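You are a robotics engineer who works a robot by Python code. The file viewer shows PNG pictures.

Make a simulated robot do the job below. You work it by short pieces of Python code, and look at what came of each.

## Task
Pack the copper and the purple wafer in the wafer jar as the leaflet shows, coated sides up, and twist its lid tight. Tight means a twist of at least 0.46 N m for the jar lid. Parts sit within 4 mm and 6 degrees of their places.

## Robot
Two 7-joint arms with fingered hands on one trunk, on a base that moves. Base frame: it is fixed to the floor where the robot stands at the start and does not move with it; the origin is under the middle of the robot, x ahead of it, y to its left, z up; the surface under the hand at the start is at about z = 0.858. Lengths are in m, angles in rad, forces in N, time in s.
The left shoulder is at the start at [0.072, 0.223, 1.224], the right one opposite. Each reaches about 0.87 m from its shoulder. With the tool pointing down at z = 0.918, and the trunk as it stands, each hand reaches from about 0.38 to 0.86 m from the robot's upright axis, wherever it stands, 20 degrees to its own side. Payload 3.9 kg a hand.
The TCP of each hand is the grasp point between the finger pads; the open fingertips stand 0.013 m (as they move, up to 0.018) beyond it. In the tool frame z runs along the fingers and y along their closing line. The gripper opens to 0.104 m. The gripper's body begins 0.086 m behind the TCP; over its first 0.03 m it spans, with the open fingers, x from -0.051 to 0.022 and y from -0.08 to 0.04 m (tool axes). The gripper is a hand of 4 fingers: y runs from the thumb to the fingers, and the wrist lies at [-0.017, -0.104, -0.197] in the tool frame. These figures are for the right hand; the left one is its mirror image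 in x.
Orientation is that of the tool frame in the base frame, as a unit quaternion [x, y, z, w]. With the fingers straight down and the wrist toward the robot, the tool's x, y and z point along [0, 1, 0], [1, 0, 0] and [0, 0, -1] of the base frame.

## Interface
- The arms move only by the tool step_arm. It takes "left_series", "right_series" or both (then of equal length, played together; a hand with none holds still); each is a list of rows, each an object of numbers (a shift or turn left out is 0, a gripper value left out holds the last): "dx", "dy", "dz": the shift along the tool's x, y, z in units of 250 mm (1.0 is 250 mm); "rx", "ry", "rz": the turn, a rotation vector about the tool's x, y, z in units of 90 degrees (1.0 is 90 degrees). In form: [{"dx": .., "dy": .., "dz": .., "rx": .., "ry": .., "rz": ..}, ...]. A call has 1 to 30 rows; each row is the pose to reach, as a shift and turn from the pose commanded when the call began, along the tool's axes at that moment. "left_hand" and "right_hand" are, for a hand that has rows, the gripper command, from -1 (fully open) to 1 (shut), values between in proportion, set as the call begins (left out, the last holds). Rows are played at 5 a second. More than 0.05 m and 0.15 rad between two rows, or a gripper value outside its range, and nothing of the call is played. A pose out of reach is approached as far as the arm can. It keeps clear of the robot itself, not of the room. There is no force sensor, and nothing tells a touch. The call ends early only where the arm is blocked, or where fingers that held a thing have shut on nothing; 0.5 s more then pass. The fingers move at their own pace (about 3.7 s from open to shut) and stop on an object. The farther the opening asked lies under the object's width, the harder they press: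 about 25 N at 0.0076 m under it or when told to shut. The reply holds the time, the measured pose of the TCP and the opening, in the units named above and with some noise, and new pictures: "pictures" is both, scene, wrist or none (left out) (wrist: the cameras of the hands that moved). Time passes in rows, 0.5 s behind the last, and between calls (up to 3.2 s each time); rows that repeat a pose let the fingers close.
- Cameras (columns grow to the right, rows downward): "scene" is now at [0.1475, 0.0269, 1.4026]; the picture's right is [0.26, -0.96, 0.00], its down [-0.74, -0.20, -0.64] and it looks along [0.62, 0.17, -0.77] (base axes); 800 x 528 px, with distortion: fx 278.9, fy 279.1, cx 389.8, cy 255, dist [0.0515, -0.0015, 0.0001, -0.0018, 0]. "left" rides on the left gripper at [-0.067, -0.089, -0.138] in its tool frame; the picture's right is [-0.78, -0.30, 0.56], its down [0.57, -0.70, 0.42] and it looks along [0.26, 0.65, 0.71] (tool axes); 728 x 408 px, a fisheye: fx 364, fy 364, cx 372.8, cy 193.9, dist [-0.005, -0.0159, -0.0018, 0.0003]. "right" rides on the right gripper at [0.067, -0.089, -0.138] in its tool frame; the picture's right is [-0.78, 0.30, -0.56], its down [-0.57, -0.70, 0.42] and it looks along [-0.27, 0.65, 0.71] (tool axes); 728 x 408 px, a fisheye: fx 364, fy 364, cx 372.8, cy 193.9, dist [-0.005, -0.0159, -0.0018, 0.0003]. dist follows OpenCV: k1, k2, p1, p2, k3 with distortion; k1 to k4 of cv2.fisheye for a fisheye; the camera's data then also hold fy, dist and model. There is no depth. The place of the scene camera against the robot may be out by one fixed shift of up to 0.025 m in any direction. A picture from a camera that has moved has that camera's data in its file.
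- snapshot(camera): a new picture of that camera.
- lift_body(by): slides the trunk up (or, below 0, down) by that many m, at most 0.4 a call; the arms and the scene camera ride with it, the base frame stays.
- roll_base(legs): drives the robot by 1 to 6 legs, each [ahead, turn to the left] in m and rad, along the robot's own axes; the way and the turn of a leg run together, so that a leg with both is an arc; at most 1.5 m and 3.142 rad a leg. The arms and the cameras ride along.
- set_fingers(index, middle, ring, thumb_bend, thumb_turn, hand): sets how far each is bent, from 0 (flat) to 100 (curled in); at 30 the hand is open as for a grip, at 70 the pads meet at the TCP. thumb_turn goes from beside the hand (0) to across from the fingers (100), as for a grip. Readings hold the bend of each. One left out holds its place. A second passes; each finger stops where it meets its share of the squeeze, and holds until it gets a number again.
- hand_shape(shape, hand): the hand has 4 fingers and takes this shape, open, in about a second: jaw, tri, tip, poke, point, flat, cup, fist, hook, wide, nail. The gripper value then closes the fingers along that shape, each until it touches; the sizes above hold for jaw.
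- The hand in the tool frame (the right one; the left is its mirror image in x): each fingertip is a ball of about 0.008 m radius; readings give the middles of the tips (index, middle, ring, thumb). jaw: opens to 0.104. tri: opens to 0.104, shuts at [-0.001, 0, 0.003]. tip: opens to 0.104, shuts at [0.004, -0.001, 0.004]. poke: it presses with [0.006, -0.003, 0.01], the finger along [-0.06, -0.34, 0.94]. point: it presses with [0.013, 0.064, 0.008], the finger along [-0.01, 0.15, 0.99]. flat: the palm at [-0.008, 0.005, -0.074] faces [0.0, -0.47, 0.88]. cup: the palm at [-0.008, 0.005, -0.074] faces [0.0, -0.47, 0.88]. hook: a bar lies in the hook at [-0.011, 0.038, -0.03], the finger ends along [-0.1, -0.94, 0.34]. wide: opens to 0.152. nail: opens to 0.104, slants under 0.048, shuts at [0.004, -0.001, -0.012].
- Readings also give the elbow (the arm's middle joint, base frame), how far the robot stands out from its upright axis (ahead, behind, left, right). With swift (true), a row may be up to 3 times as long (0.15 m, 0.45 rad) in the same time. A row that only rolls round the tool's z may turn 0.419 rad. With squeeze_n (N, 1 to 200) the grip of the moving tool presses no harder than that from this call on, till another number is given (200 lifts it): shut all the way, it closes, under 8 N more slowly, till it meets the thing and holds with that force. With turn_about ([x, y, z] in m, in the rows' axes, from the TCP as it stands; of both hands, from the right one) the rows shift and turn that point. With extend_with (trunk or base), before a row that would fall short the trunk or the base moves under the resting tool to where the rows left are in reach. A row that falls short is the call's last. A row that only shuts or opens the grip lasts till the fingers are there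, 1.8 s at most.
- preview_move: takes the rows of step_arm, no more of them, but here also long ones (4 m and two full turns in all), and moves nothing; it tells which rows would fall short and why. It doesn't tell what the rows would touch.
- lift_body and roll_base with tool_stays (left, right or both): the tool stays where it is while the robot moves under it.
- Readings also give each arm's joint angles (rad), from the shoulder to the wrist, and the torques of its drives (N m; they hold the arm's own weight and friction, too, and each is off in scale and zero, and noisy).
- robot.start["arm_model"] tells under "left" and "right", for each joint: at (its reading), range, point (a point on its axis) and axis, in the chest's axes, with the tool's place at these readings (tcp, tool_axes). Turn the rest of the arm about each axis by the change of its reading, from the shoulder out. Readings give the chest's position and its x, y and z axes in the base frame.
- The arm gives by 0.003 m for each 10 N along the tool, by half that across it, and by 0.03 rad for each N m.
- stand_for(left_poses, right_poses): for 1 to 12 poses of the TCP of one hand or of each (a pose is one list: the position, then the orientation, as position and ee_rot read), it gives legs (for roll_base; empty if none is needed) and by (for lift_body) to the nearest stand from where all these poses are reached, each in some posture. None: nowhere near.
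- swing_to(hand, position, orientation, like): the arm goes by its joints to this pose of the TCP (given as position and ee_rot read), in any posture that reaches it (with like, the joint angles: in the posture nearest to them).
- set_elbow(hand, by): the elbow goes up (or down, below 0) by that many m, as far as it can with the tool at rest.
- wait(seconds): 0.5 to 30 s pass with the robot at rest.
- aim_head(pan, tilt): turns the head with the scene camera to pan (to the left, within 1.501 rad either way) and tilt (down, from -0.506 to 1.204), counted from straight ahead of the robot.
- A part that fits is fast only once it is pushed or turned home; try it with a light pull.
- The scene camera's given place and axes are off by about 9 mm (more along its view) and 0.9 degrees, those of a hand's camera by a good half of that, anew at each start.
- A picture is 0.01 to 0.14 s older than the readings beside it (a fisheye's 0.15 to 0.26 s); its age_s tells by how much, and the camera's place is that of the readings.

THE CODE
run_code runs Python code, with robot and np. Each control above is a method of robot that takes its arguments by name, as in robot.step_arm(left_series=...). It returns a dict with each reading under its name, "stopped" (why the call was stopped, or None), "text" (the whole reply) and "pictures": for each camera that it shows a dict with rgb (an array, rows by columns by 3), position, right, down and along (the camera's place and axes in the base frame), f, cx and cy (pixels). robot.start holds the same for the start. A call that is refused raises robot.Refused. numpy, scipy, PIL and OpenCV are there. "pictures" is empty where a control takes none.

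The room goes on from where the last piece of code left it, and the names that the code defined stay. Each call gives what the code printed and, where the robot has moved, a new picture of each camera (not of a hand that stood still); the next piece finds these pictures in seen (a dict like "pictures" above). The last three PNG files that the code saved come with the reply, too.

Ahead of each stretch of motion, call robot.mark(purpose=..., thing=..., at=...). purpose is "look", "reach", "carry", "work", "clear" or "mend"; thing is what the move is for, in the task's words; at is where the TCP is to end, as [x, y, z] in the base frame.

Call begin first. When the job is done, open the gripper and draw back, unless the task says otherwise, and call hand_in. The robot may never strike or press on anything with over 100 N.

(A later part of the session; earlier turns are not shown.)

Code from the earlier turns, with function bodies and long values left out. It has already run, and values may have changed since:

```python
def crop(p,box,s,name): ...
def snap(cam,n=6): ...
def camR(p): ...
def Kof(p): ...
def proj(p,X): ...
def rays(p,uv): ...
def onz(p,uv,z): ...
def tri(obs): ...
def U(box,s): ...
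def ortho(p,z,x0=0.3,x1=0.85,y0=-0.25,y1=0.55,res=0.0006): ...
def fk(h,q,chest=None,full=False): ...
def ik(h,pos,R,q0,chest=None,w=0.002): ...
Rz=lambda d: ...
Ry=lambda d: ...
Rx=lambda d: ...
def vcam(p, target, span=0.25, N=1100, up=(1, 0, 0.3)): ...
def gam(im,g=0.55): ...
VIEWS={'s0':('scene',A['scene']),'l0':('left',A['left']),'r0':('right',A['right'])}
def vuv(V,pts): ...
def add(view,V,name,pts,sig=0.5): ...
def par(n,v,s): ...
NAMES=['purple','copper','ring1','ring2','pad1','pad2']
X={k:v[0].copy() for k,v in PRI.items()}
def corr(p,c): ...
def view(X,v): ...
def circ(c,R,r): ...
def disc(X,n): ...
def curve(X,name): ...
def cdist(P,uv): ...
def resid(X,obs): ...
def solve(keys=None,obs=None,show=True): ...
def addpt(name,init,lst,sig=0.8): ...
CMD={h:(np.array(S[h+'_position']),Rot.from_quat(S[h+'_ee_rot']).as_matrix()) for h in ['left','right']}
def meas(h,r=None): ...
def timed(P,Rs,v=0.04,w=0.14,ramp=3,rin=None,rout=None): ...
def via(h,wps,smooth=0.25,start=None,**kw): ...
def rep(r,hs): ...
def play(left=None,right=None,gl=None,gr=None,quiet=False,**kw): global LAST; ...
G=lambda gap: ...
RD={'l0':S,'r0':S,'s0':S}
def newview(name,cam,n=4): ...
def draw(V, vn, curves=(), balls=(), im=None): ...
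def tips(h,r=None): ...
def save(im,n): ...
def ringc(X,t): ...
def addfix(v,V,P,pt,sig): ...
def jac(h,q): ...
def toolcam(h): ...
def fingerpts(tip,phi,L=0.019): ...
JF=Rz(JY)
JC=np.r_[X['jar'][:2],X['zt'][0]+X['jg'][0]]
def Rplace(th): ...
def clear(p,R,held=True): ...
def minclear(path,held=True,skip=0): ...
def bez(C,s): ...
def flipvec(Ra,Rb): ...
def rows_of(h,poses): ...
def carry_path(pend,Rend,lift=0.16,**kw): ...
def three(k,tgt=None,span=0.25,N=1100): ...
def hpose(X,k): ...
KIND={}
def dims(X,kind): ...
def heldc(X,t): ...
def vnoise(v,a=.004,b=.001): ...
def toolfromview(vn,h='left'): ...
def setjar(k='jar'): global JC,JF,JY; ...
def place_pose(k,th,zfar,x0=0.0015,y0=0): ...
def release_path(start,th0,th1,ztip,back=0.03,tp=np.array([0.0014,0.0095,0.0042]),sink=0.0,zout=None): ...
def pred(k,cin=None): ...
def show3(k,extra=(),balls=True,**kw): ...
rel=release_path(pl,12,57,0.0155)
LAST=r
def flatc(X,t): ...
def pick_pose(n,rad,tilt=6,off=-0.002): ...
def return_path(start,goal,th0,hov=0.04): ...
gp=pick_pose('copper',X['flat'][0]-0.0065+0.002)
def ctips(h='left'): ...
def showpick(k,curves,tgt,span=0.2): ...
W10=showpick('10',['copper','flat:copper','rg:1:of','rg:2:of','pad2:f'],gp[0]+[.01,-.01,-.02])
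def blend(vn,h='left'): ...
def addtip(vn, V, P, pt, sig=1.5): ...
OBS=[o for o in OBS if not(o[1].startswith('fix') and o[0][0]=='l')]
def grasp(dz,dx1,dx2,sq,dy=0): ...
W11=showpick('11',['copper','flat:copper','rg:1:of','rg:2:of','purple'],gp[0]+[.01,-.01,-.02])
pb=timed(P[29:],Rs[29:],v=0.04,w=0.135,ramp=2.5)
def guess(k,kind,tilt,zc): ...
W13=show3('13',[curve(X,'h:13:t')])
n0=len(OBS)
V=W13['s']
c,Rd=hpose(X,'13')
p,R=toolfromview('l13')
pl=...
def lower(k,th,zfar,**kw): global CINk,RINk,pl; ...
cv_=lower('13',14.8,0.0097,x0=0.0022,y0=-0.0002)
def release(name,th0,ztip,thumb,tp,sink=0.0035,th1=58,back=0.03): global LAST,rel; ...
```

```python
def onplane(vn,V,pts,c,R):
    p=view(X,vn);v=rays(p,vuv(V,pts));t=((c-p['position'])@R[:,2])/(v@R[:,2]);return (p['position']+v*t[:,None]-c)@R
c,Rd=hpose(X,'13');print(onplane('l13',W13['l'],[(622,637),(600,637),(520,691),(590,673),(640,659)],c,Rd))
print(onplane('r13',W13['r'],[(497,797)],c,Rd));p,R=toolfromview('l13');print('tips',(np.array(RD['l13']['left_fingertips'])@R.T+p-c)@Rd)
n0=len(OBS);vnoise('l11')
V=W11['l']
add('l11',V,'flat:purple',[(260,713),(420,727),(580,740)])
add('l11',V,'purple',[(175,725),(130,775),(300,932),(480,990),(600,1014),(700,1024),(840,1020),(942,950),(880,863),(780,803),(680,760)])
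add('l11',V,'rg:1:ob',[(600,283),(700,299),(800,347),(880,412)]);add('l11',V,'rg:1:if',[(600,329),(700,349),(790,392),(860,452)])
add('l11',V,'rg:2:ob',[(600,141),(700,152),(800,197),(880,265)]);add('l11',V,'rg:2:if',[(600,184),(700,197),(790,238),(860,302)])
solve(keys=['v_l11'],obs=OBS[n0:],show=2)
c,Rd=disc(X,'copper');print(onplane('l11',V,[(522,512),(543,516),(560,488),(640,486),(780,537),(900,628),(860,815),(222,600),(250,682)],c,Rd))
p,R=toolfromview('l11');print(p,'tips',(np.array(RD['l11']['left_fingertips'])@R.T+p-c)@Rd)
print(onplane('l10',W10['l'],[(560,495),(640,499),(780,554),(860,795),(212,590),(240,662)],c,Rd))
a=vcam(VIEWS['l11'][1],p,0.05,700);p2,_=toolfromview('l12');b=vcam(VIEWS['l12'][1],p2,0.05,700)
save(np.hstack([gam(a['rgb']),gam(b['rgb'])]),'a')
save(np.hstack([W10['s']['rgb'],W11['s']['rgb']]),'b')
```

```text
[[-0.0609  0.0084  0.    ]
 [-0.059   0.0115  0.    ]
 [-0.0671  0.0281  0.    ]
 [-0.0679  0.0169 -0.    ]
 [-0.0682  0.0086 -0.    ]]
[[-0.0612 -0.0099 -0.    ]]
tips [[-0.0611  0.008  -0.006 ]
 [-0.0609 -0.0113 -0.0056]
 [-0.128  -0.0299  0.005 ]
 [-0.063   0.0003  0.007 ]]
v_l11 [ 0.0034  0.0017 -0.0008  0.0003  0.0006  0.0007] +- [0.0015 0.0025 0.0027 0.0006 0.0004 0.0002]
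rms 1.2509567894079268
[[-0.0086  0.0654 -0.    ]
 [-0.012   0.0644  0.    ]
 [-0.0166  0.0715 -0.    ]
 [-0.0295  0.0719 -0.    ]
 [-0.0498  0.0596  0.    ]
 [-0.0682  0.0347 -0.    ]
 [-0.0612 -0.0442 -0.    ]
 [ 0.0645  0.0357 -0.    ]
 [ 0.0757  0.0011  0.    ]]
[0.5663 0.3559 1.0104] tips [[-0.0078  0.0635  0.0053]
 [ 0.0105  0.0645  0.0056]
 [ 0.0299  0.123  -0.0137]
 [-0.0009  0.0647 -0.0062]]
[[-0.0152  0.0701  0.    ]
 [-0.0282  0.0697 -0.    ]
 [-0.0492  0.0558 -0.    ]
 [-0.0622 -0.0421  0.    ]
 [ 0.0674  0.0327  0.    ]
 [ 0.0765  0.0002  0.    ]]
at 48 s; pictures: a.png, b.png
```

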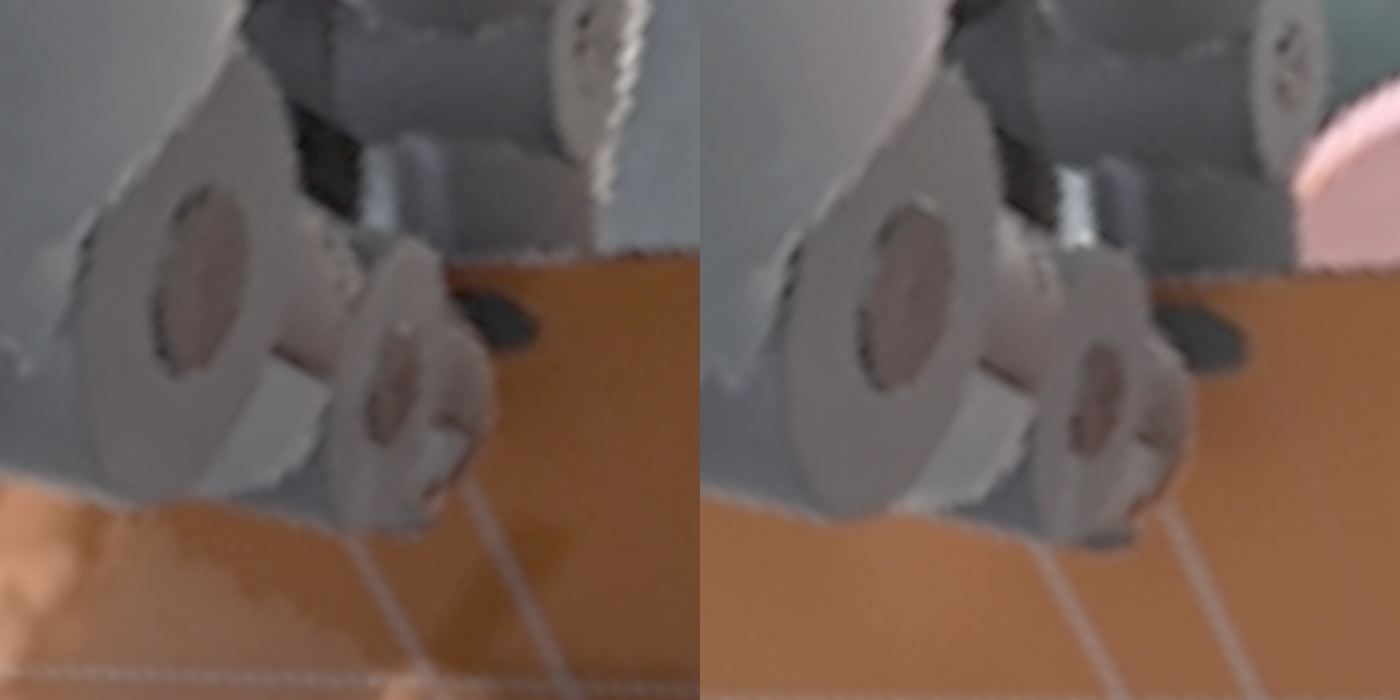

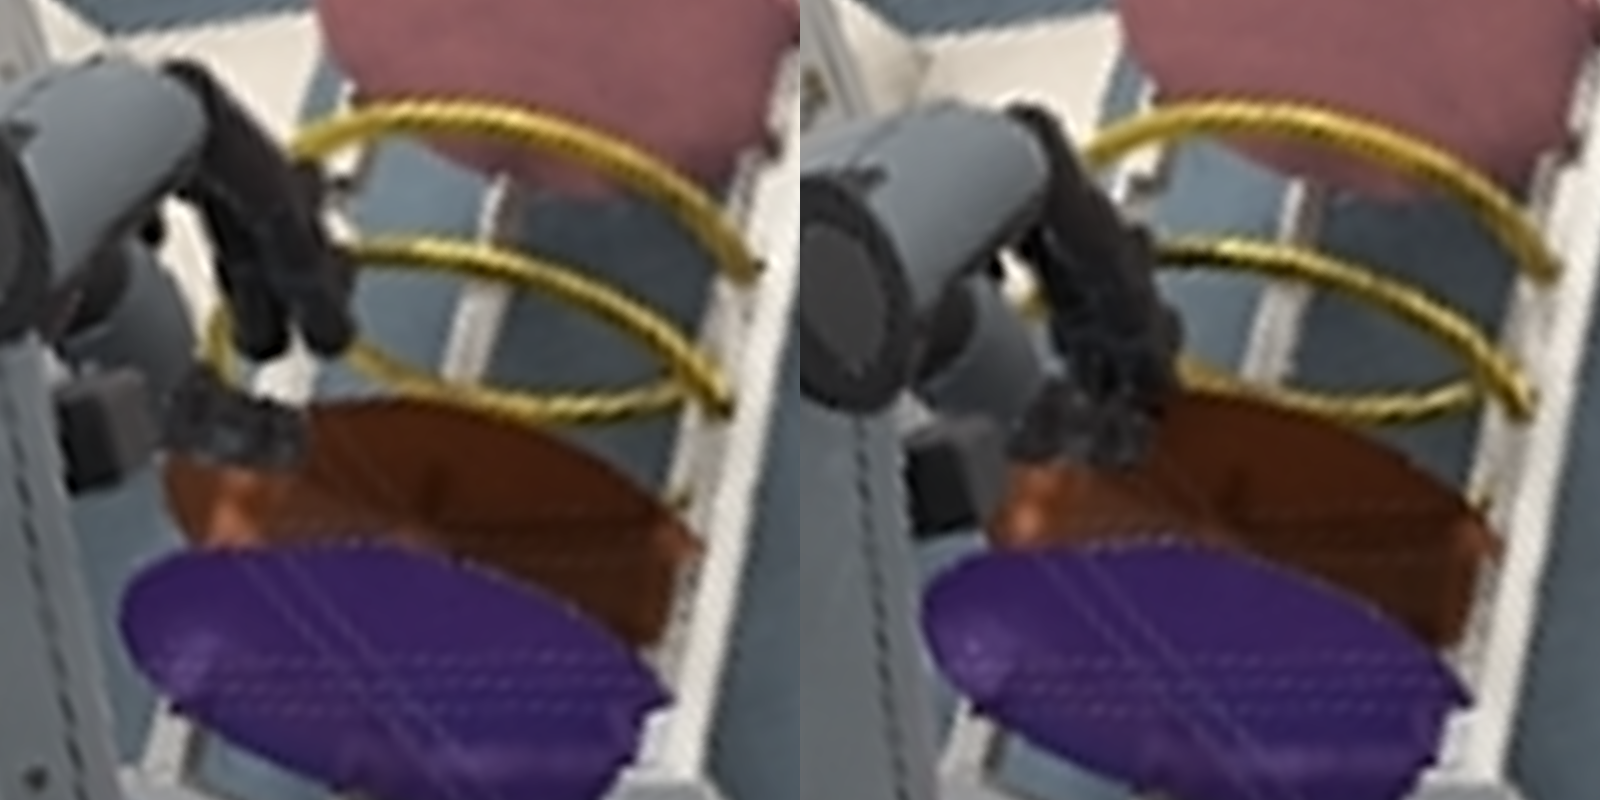

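```python
def reach(n,name,rad,gap,tilt=6,off=0.0005,hz=0.019):
    global gp
    gp=pick_pose(n,rad,tilt,off)
    ret=return_path(CMD['left'],gp,58,hov=hz+0.016)+[(gp[0]+[0,0,hz+.005],gp[1]),(gp[0]+[0,0,hz],gp[1])]
    print(len(ret),minclear(ret[:-2],False,2))
    t=robot.preview_move(left_series=rows_of('left',ret))['text'];print(t[:60]);assert t.startswith('every row')
    robot.mark(purpose='reach',thing=name,at=list(map(float,gp[0])))
    return play(left=ret,gl=G(gap))
r=reach('ring2','spacer ring',0.0711,0.016)
W16=showpick('16',['rg:1:of','rg:2:of','rg:2:if','pad2:f'],gp[0]+[.01,-.01,-.02]);blend('l16')
```

```text
26 {'rack': (np.float64(0.098), 9), 'discs': (np.float64(0.019), 23), 'leaf': (np.float64(0.126), 20), 'leaf2': (np.float64(0.118), 23), 'right': (np.float64(0.05), 2), 'jar': (np.float64(0.028), 2)}
every row is in reach
left fingertips at the last pose, as n
t 53.2 stopped None chest [0.0007, -0.0008, 1.3446] base [-0.003, -0.0033, -0.0]
left [0.6553 0.3437 1.0386] err mm [-0.4 -0.5  1.4] rot err deg [-0.04 -0.09  0.1 ] gap 0.0175 [64.0, 64.0, 95.0, 63.0, 100.0]
  tips [[-0.0079, 0.0154, 0.0039], [0.0105, 0.0152, 0.004], [0.0298, -0.0065, -0.0542], [0.0007, -0.0167, 0.0026]]
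  q [0.379, 0.321, 0.126, 1.627, 0.387, -1.276, -0.112] tq [16.49, 5.34, 0.97, 6.31, -0.54, 0.75, 0.11] elbow [0.2118, 0.3094, 1.0994]
at 53 s; pictures: scene, left, a.png, b.png, c.png
```

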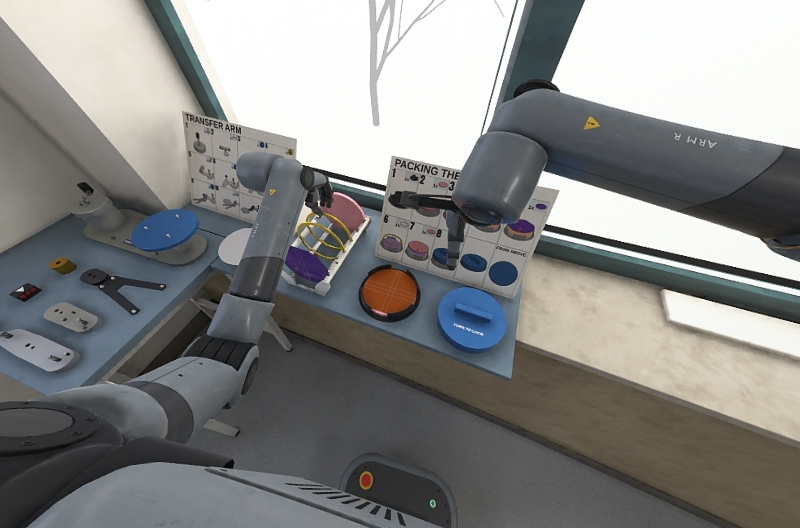

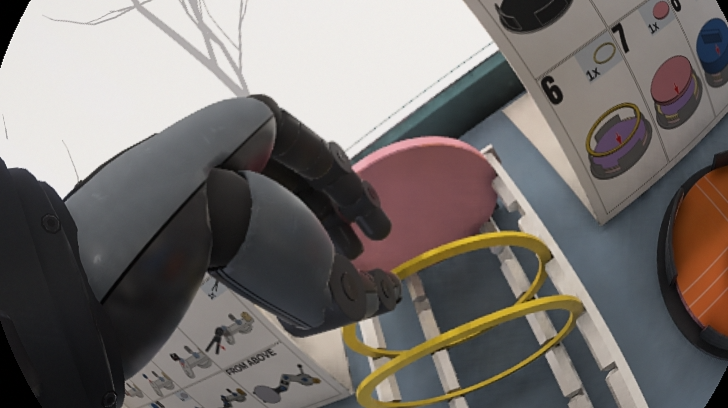

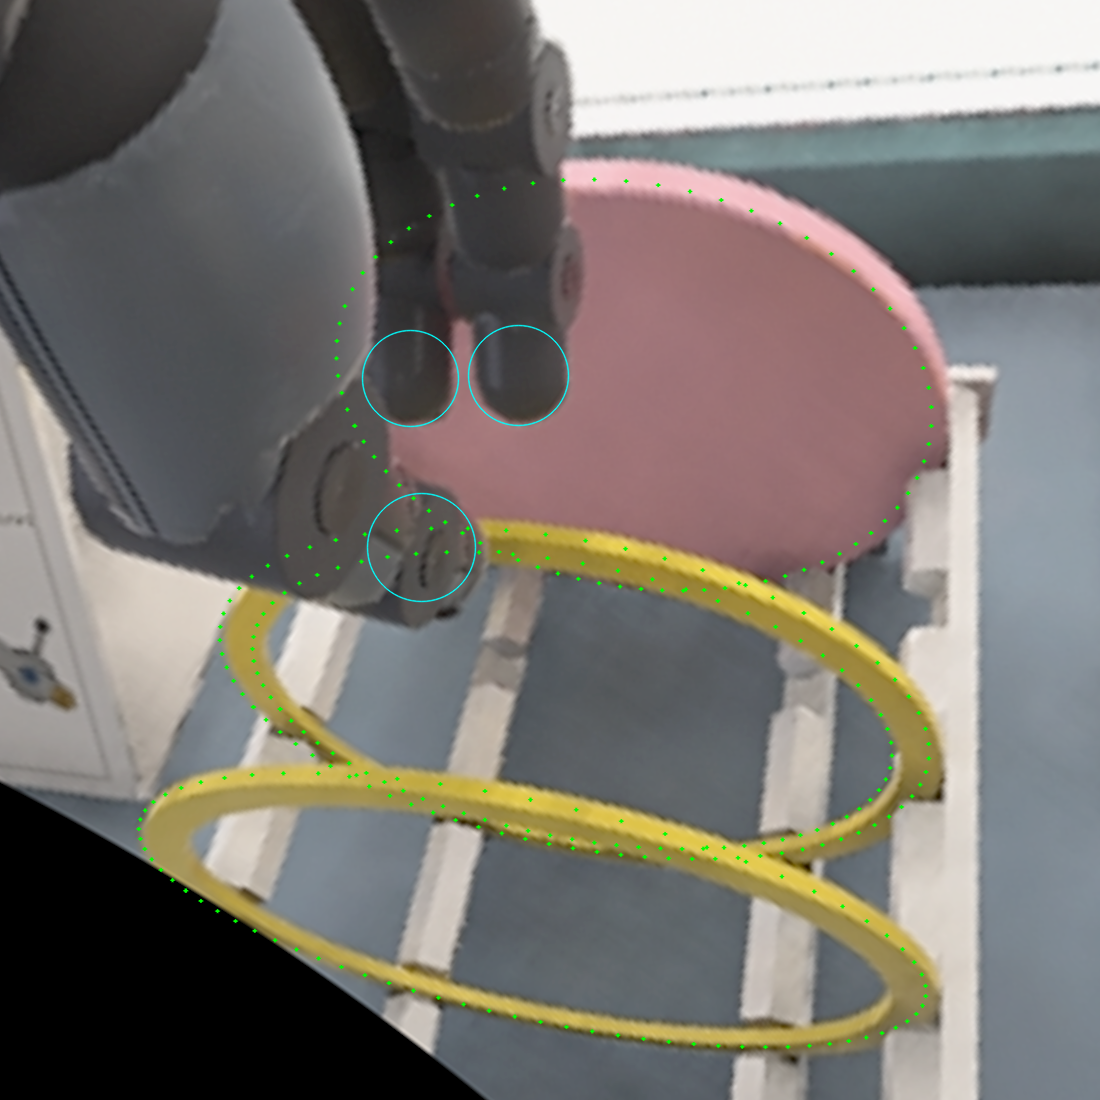

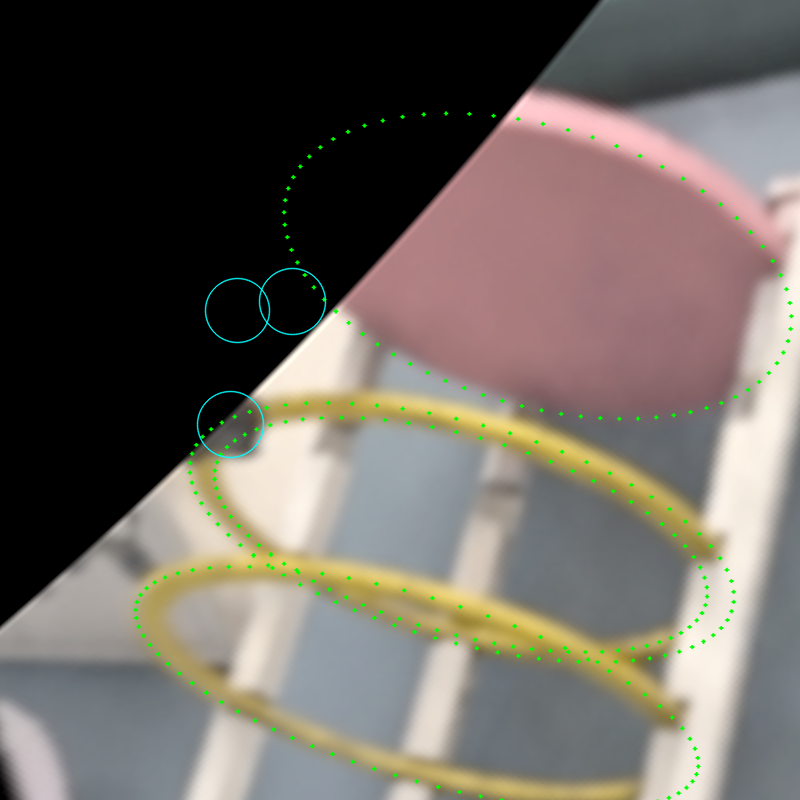

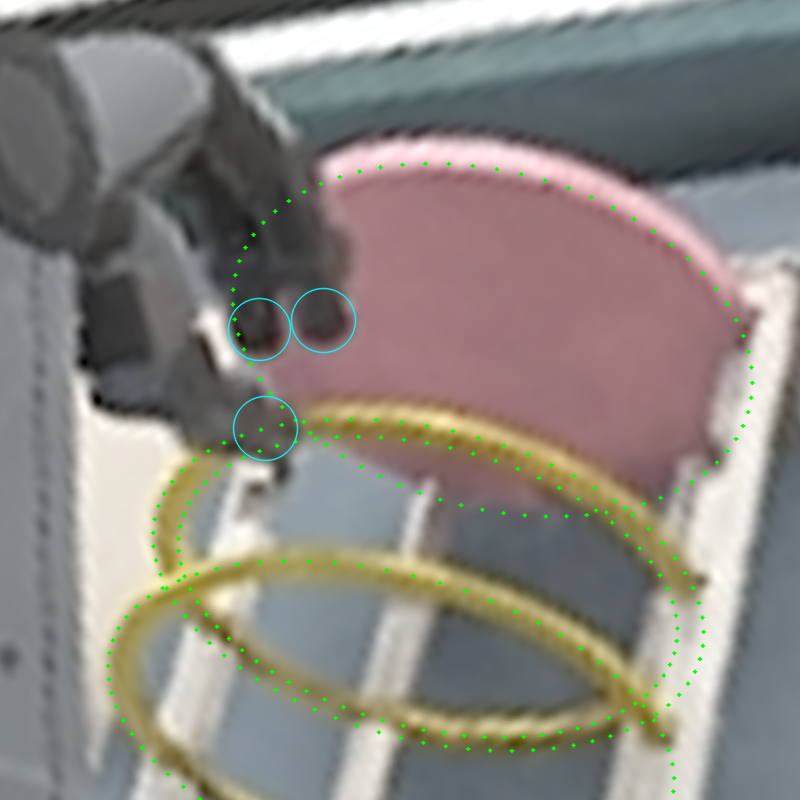

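```python
n0=len(OBS);V=W16['l']
add('l16',V,'rg:2:ob',[(520,520),(620,533),(720,562),(820,610),(890,662)]);add('l16',V,'rg:2:if',[(520,562),(620,576),(720,608),(800,648),(870,705),(900,765),(259,650)])
add('l16',V,'rg:2:of',[(223,640),(942,760)])
add('l16',V,'rg:1:ob',[(220,769),(320,762),(450,772),(600,798),(800,866),(880,915)]);add('l16',V,'rg:1:if',[(260,809),(360,807),(700,876),(800,916),(870,965),(190,845)])
add('l16',V,'rg:1:of',[(142,835),(340,967),(520,1020),(680,1047),(860,1047)])
# the rear pad was brushed after the first views: keep only its later views
OBS=[o for o in OBS if not(o[1].startswith('pad2') and o[0] in('s0','l0','r0','l1'))]
add('l16',V,'pad2:f',[(600,190),(700,199),(800,241),(880,305),(930,390),(860,560)]);add('l16',V,'pad2:b',[(600,158),(700,167),(800,206),(880,266)])
solve()
p,R=toolfromview('l16');print((p-CMD['left'][0])*1e3)
c,Rd=disc(X,'ring2');print('band mid in tool',R.T@(c+0.0712*Rd[:,1]-p),'after',R.T@(c+0.0712*Rd[:,1]-p+[0,0,.019]))
for n in NAMES: print(n,disc(X,n)[0],disc(X,n)[0]+0.0693*disc(X,n)[1][:,1])
```

```text
cam_left [-0.0131  0.004   0.0007 -0.0014  0.0014  0.001 ] +- [0.0028 0.003  0.003  0.0007 0.0006 0.0013]
cam_right [-0.0045 -0.0052 -0.0009  0.0014  0.0014  0.0057] +- [0.0029 0.0033 0.003  0.0012 0.0015 0.0016]
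cam_scene [-0.0073  0.0051  0.0146  0.0034 -0.0054 -0.0168] +- [0.0036 0.0043 0.0027 0.0031 0.0026 0.0018]
zt [0.8587] +- [0.0012]
jar [ 0.5432  0.1316 -0.1262] +- [0.0011 0.0006 0.0035]
jg [0.0045 0.0867 0.0773 0.0796 0.032  0.4681] +- [0.0006 0.0003 0.0004 0.0004 0.0006 0.0026]
rack [ 0.5239  0.3617 -0.1245  0.0443] +- [0.0017 0.0006 0.0036 0.0005]
purple [ 0.0004 -0.0003  0.0001  0.0119 -0.0045] +- [0.0015 0.0003 0.0003 0.0028 0.0032]
copper [-0.0007  0.0001 -0.0002 -0.0029 -0.007 ] +- [0.0011 0.0003 0.0004 0.0046 0.0041]
ring1 [ 0.     -0.0003  0.0005 -0.0058 -0.008 ] +- [0.0009 0.0002 0.0003 0.0036 0.0036]
ring2 [-0.     -0.0001  0.0001 -0.0016  0.0008] +- [0.0009 0.0002 0.0003 0.0033 0.0037]
pad1 [ 0.0008  0.0003 -0.0006  0.0161 -0.0063] +- [0.0012 0.0003 0.0004 0.0037 0.0043]
pad2 [-0.0005  0.0002  0.0001  0.0233 -0.0182] +- [0.0015 0.0004 0.0004 0.0074 0.01  ]
zc [0.9438] +- [0.0011]
Rw [0.0752] +- [0.0002]
Rr [0.0711] +- [0.0003]
Rp [0.0746] +- [0.0002]
tp [0.0094] +- [0.0001]
edge [ 0.4414 -0.1167] +- [0.0012 0.0065]
rg [0.0747 0.0675 0.0038] +- [0.0003 0.0003 0.0001]
h5 [ 0.5372  0.1327  0.9281  0.1733 -0.0011] +- [0.0011 0.0006 0.0011 0.0042 0.005 ]
flat [0.0697] +- [0.0003]
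h13 [ 0.5321  0.132   0.9206  0.2184 -0.0318] +- [0.0011 0.0006 0.0011 0.0042 0.0048]
rms 0.8744330063244514
  bad l5 jar:of:1 [-1.6 -2.3]
  bad l16 rg:2:of [-0.5 -1.4]
[0.1585 0.6873 0.6816]
band mid in tool [ 0.0003 -0.0029  0.0226] after [ 0.0003 -0.0008  0.0037]
purple [0.5242 0.3614 0.9439] [0.5251 0.3613 1.0131]
copper [0.5671 0.3565 0.9435] [0.567  0.3565 1.0128]
ring1 [0.6118 0.3505 0.9443] [0.6114 0.3505 1.0136]
ring2 [0.6556 0.3452 0.9439] [0.6555 0.3452 1.0132]
pad1 [0.7004 0.3399 0.9432] [0.7015 0.3398 1.0125]
pad2 [0.743  0.3345 0.9439] [0.7446 0.3343 1.0132]
at 53 s; pictures: none, as the robot has not moved
```

```python
r=grasp(0.0193,0.0,0.0,12)
W17=showpick('17',['rg:1:of','rg:2:of','rg:2:if'],gp[0]+[.01,-.01,-.02]);blend('l17')
```

```text
t 54.3 stopped None chest [0.0006, -0.0008, 1.3446] base [-0.003, -0.0033, -0.0]
left [0.6552 0.3436 1.0179] err mm [-0.5 -0.6 -0. ] rot err deg [-0.12 -0.16  0.1 ] gap 0.0175 [64.0, 64.0, 95.0, 63.0, 100.0]
  tips [[-0.0079, 0.0154, 0.0039], [0.0105, 0.0152, 0.004], [0.0298, -0.0065, -0.0542], [0.0007, -0.0167, 0.0026]]
  q [0.36, 0.311, 0.119, 1.6, 0.384, -1.232, -0.124] tq [16.28, 5.14, 1.24, 6.29, -0.49, 0.77, 0.13] elbow [0.2052, 0.3059, 1.0998]
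t 56.3 stopped None chest [0.0007, -0.0008, 1.3446] base [-0.003, -0.0033, -0.0]
left [0.6553 0.3437 1.0179] err mm [-0.4 -0.5 -0. ] rot err deg [-0.12 -0.16  0.1 ] gap 0.0013 [70.0, 70.0, 100.0, 69.0, 100.0]
  tips [[-0.0067, 0.0064, 0.0034], [0.0114, 0.0065, 0.0024], [0.0301, -0.0069, -0.062], [0.0002, -0.0074, 0.0019]]
  q [0.36, 0.312, 0.12, 1.6, 0.386, -1.232, -0.124] tq [16.86, 5.28, 0.99, 6.33, -0.51, 0.72, 0.14] elbow [0.2052, 0.3059, 1.0998]
at 56 s; pictures: scene, left, a.png, b.png, c.png
```

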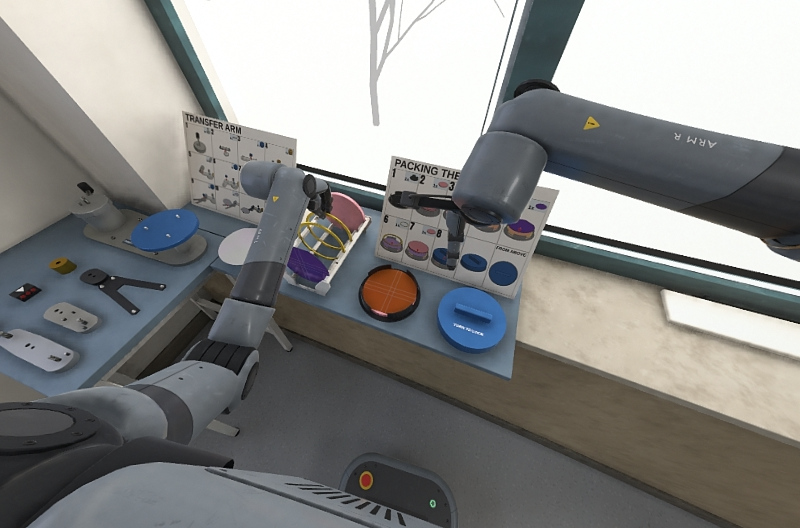

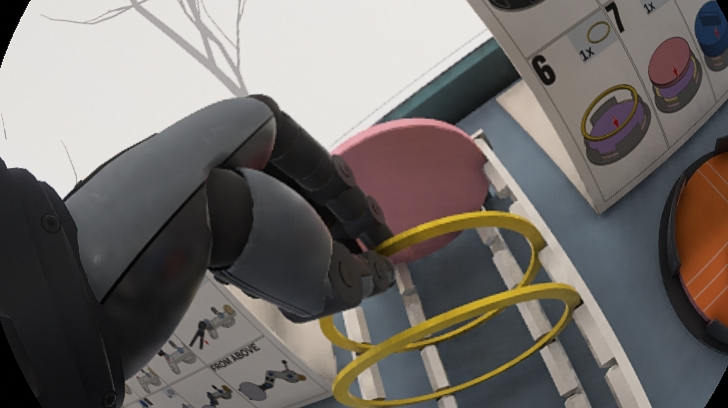

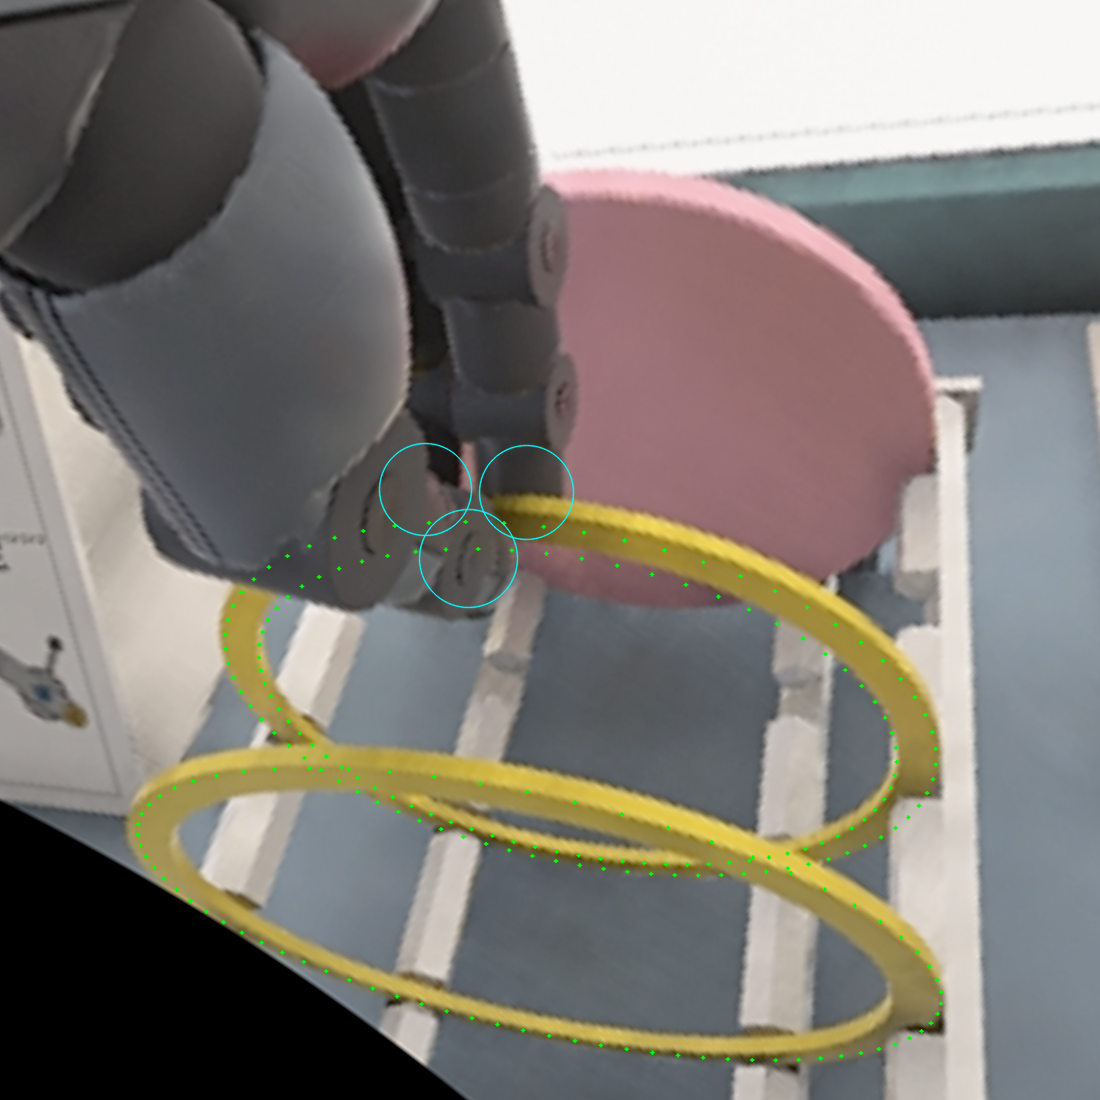

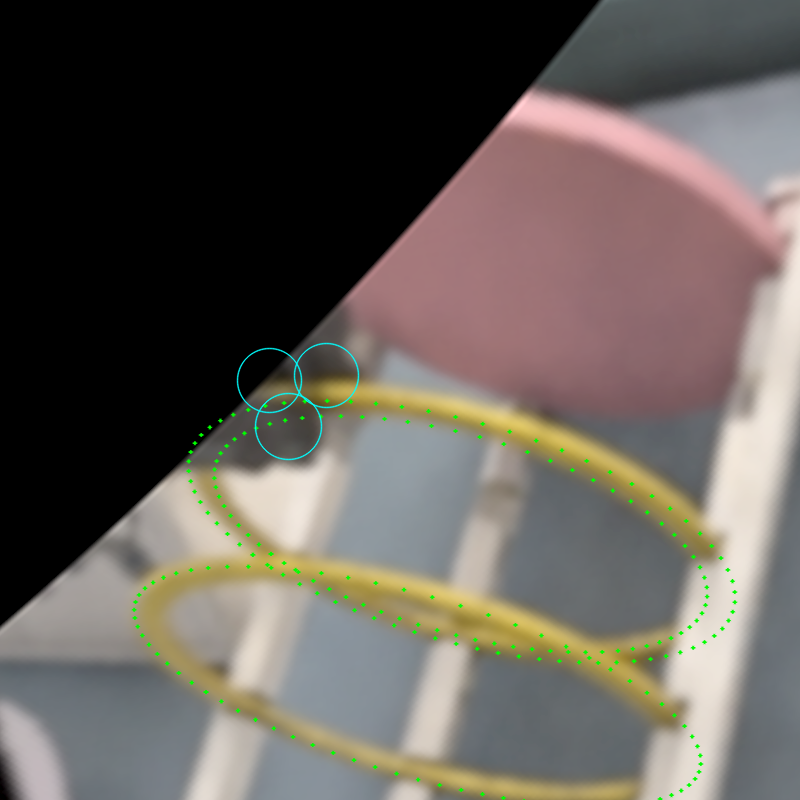

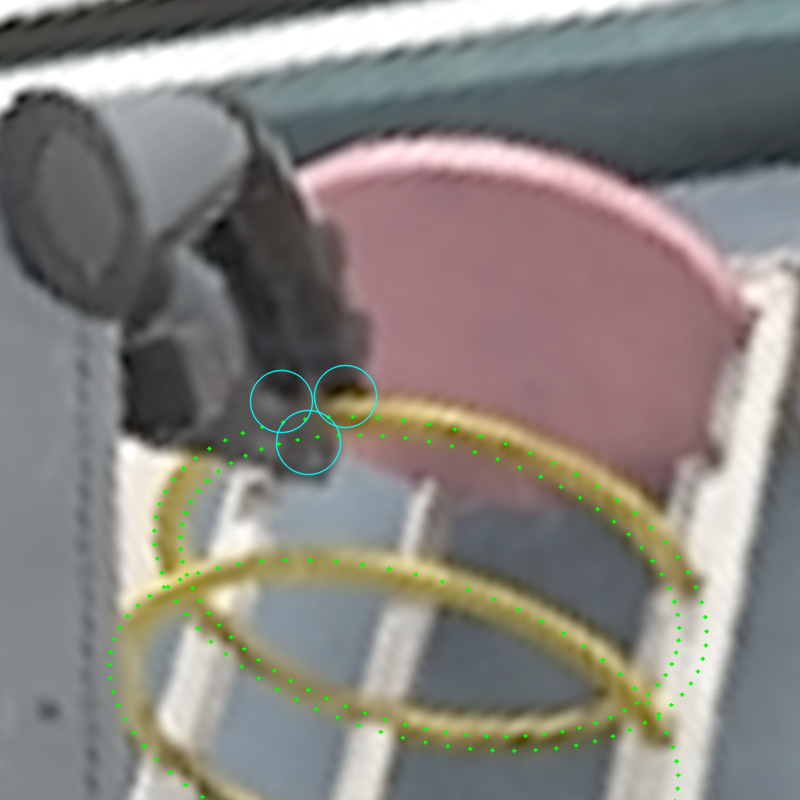

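```python
def liftout(name,hx,hz,th,lift=0.162):
    global pb
    P,Rs=carry_path(JC+JF@[hx,0,hz],Rplace(th),lift=lift)
    pa=timed(P[:30],Rs[:30],v=0.022,rin=4,rout=1.5);pb=timed(P[29:],Rs[29:],v=0.04,w=0.135,ramp=2.5)
    print(len(pa),len(pb),minclear(pb,skip=2))
    robot.mark(purpose='carry',thing=name,at=list(map(float,JC+JF@[hx+.005,0,0.045])))
    return play(left=pa)
setjar()
r=liftout('spacer ring',-0.076,0.074,14)
```

```text
10 26 {'rack': (np.float64(0.04), 22), 'discs': (np.float64(0.012), 15), 'leaf': (np.float64(0.049), 25), 'leaf2': (np.float64(0.102), 2), 'right': (np.float64(0.071), 17), 'jar': (np.float64(0.006), 25)}
t 58.7 stopped None chest [0.0006, -0.001, 1.3446] base [-0.003, -0.0033, -0.0]
left [0.6552 0.3444 1.1786] err mm [-0.5  0.2 -1.3] rot err deg [ 0.04 -0.17  0.11] gap 0.0013 [70.0, 71.0, 100.0, 69.0, 100.0]
  tips [[-0.0067, 0.0064, 0.0034], [0.0111, 0.006, 0.0033], [0.0299, -0.0052, -0.0638], [0.0002, -0.0074, 0.0019]]
  q [0.586, 0.412, 0.178, 1.731, 0.442, -1.599, -0.035] tq [18.91, 6.47, 1.64, 4.96, -0.35, 0.67, 0.14] elbow [0.2666, 0.3221, 1.1468]
at 59 s; pictures: scene, left
```

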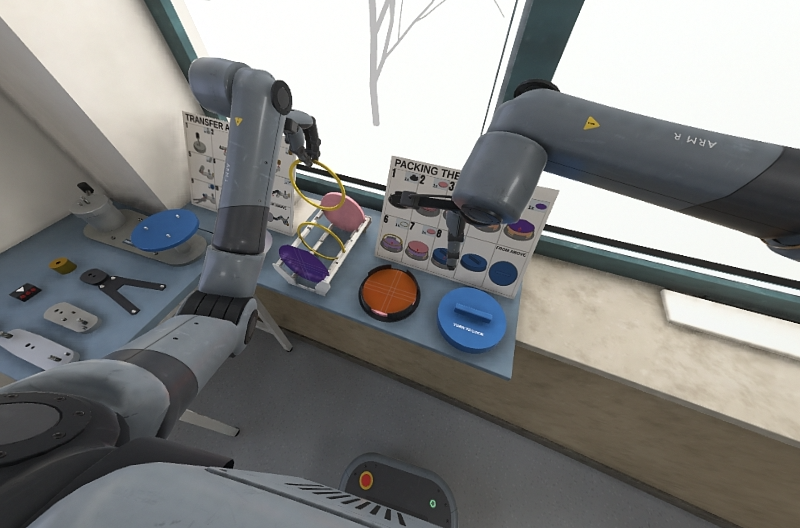

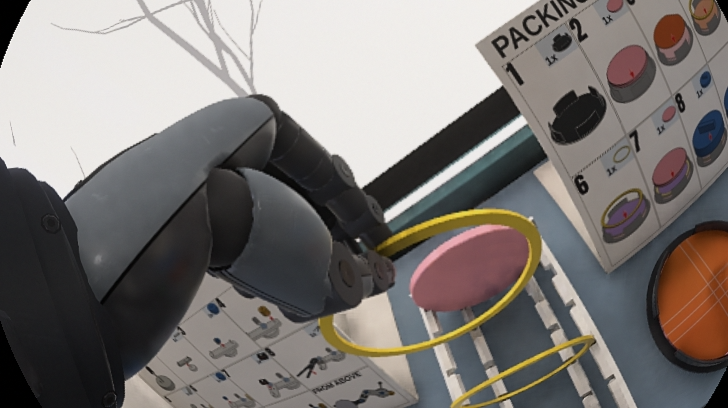

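```python
r=play(left=pb)
guess('18','ring',2,0.0725)
W18=show3('18',[curve(X,'h:18:t')]);blend('l18')
```

```text
t 64.3 stopped None chest [0.0006, -0.0009, 1.3443] base [-0.003, -0.0033, -0.0]
left [0.4663 0.1416 0.9386] err mm [-1.5  0.4  1.4] rot err deg [ 0.03  0.03 -0.05] gap 0.0013 [70.0, 71.0, 100.0, 69.0, 100.0]
  tips [[-0.0067, 0.0064, 0.0034], [0.0111, 0.006, 0.0033], [0.0299, -0.0052, -0.0638], [0.0002, -0.0074, 0.0019]]
  q [0.131, 0.909, -1.121, 2.147, -0.185, -1.087, -1.836] tq [7.18, 3.63, 3.43, 5.36, -0.94, 0.16, -0.03] elbow [0.1189, 0.4315, 1.1457]
at 64 s; pictures: scene, left, a.png, b.png, c.png
```

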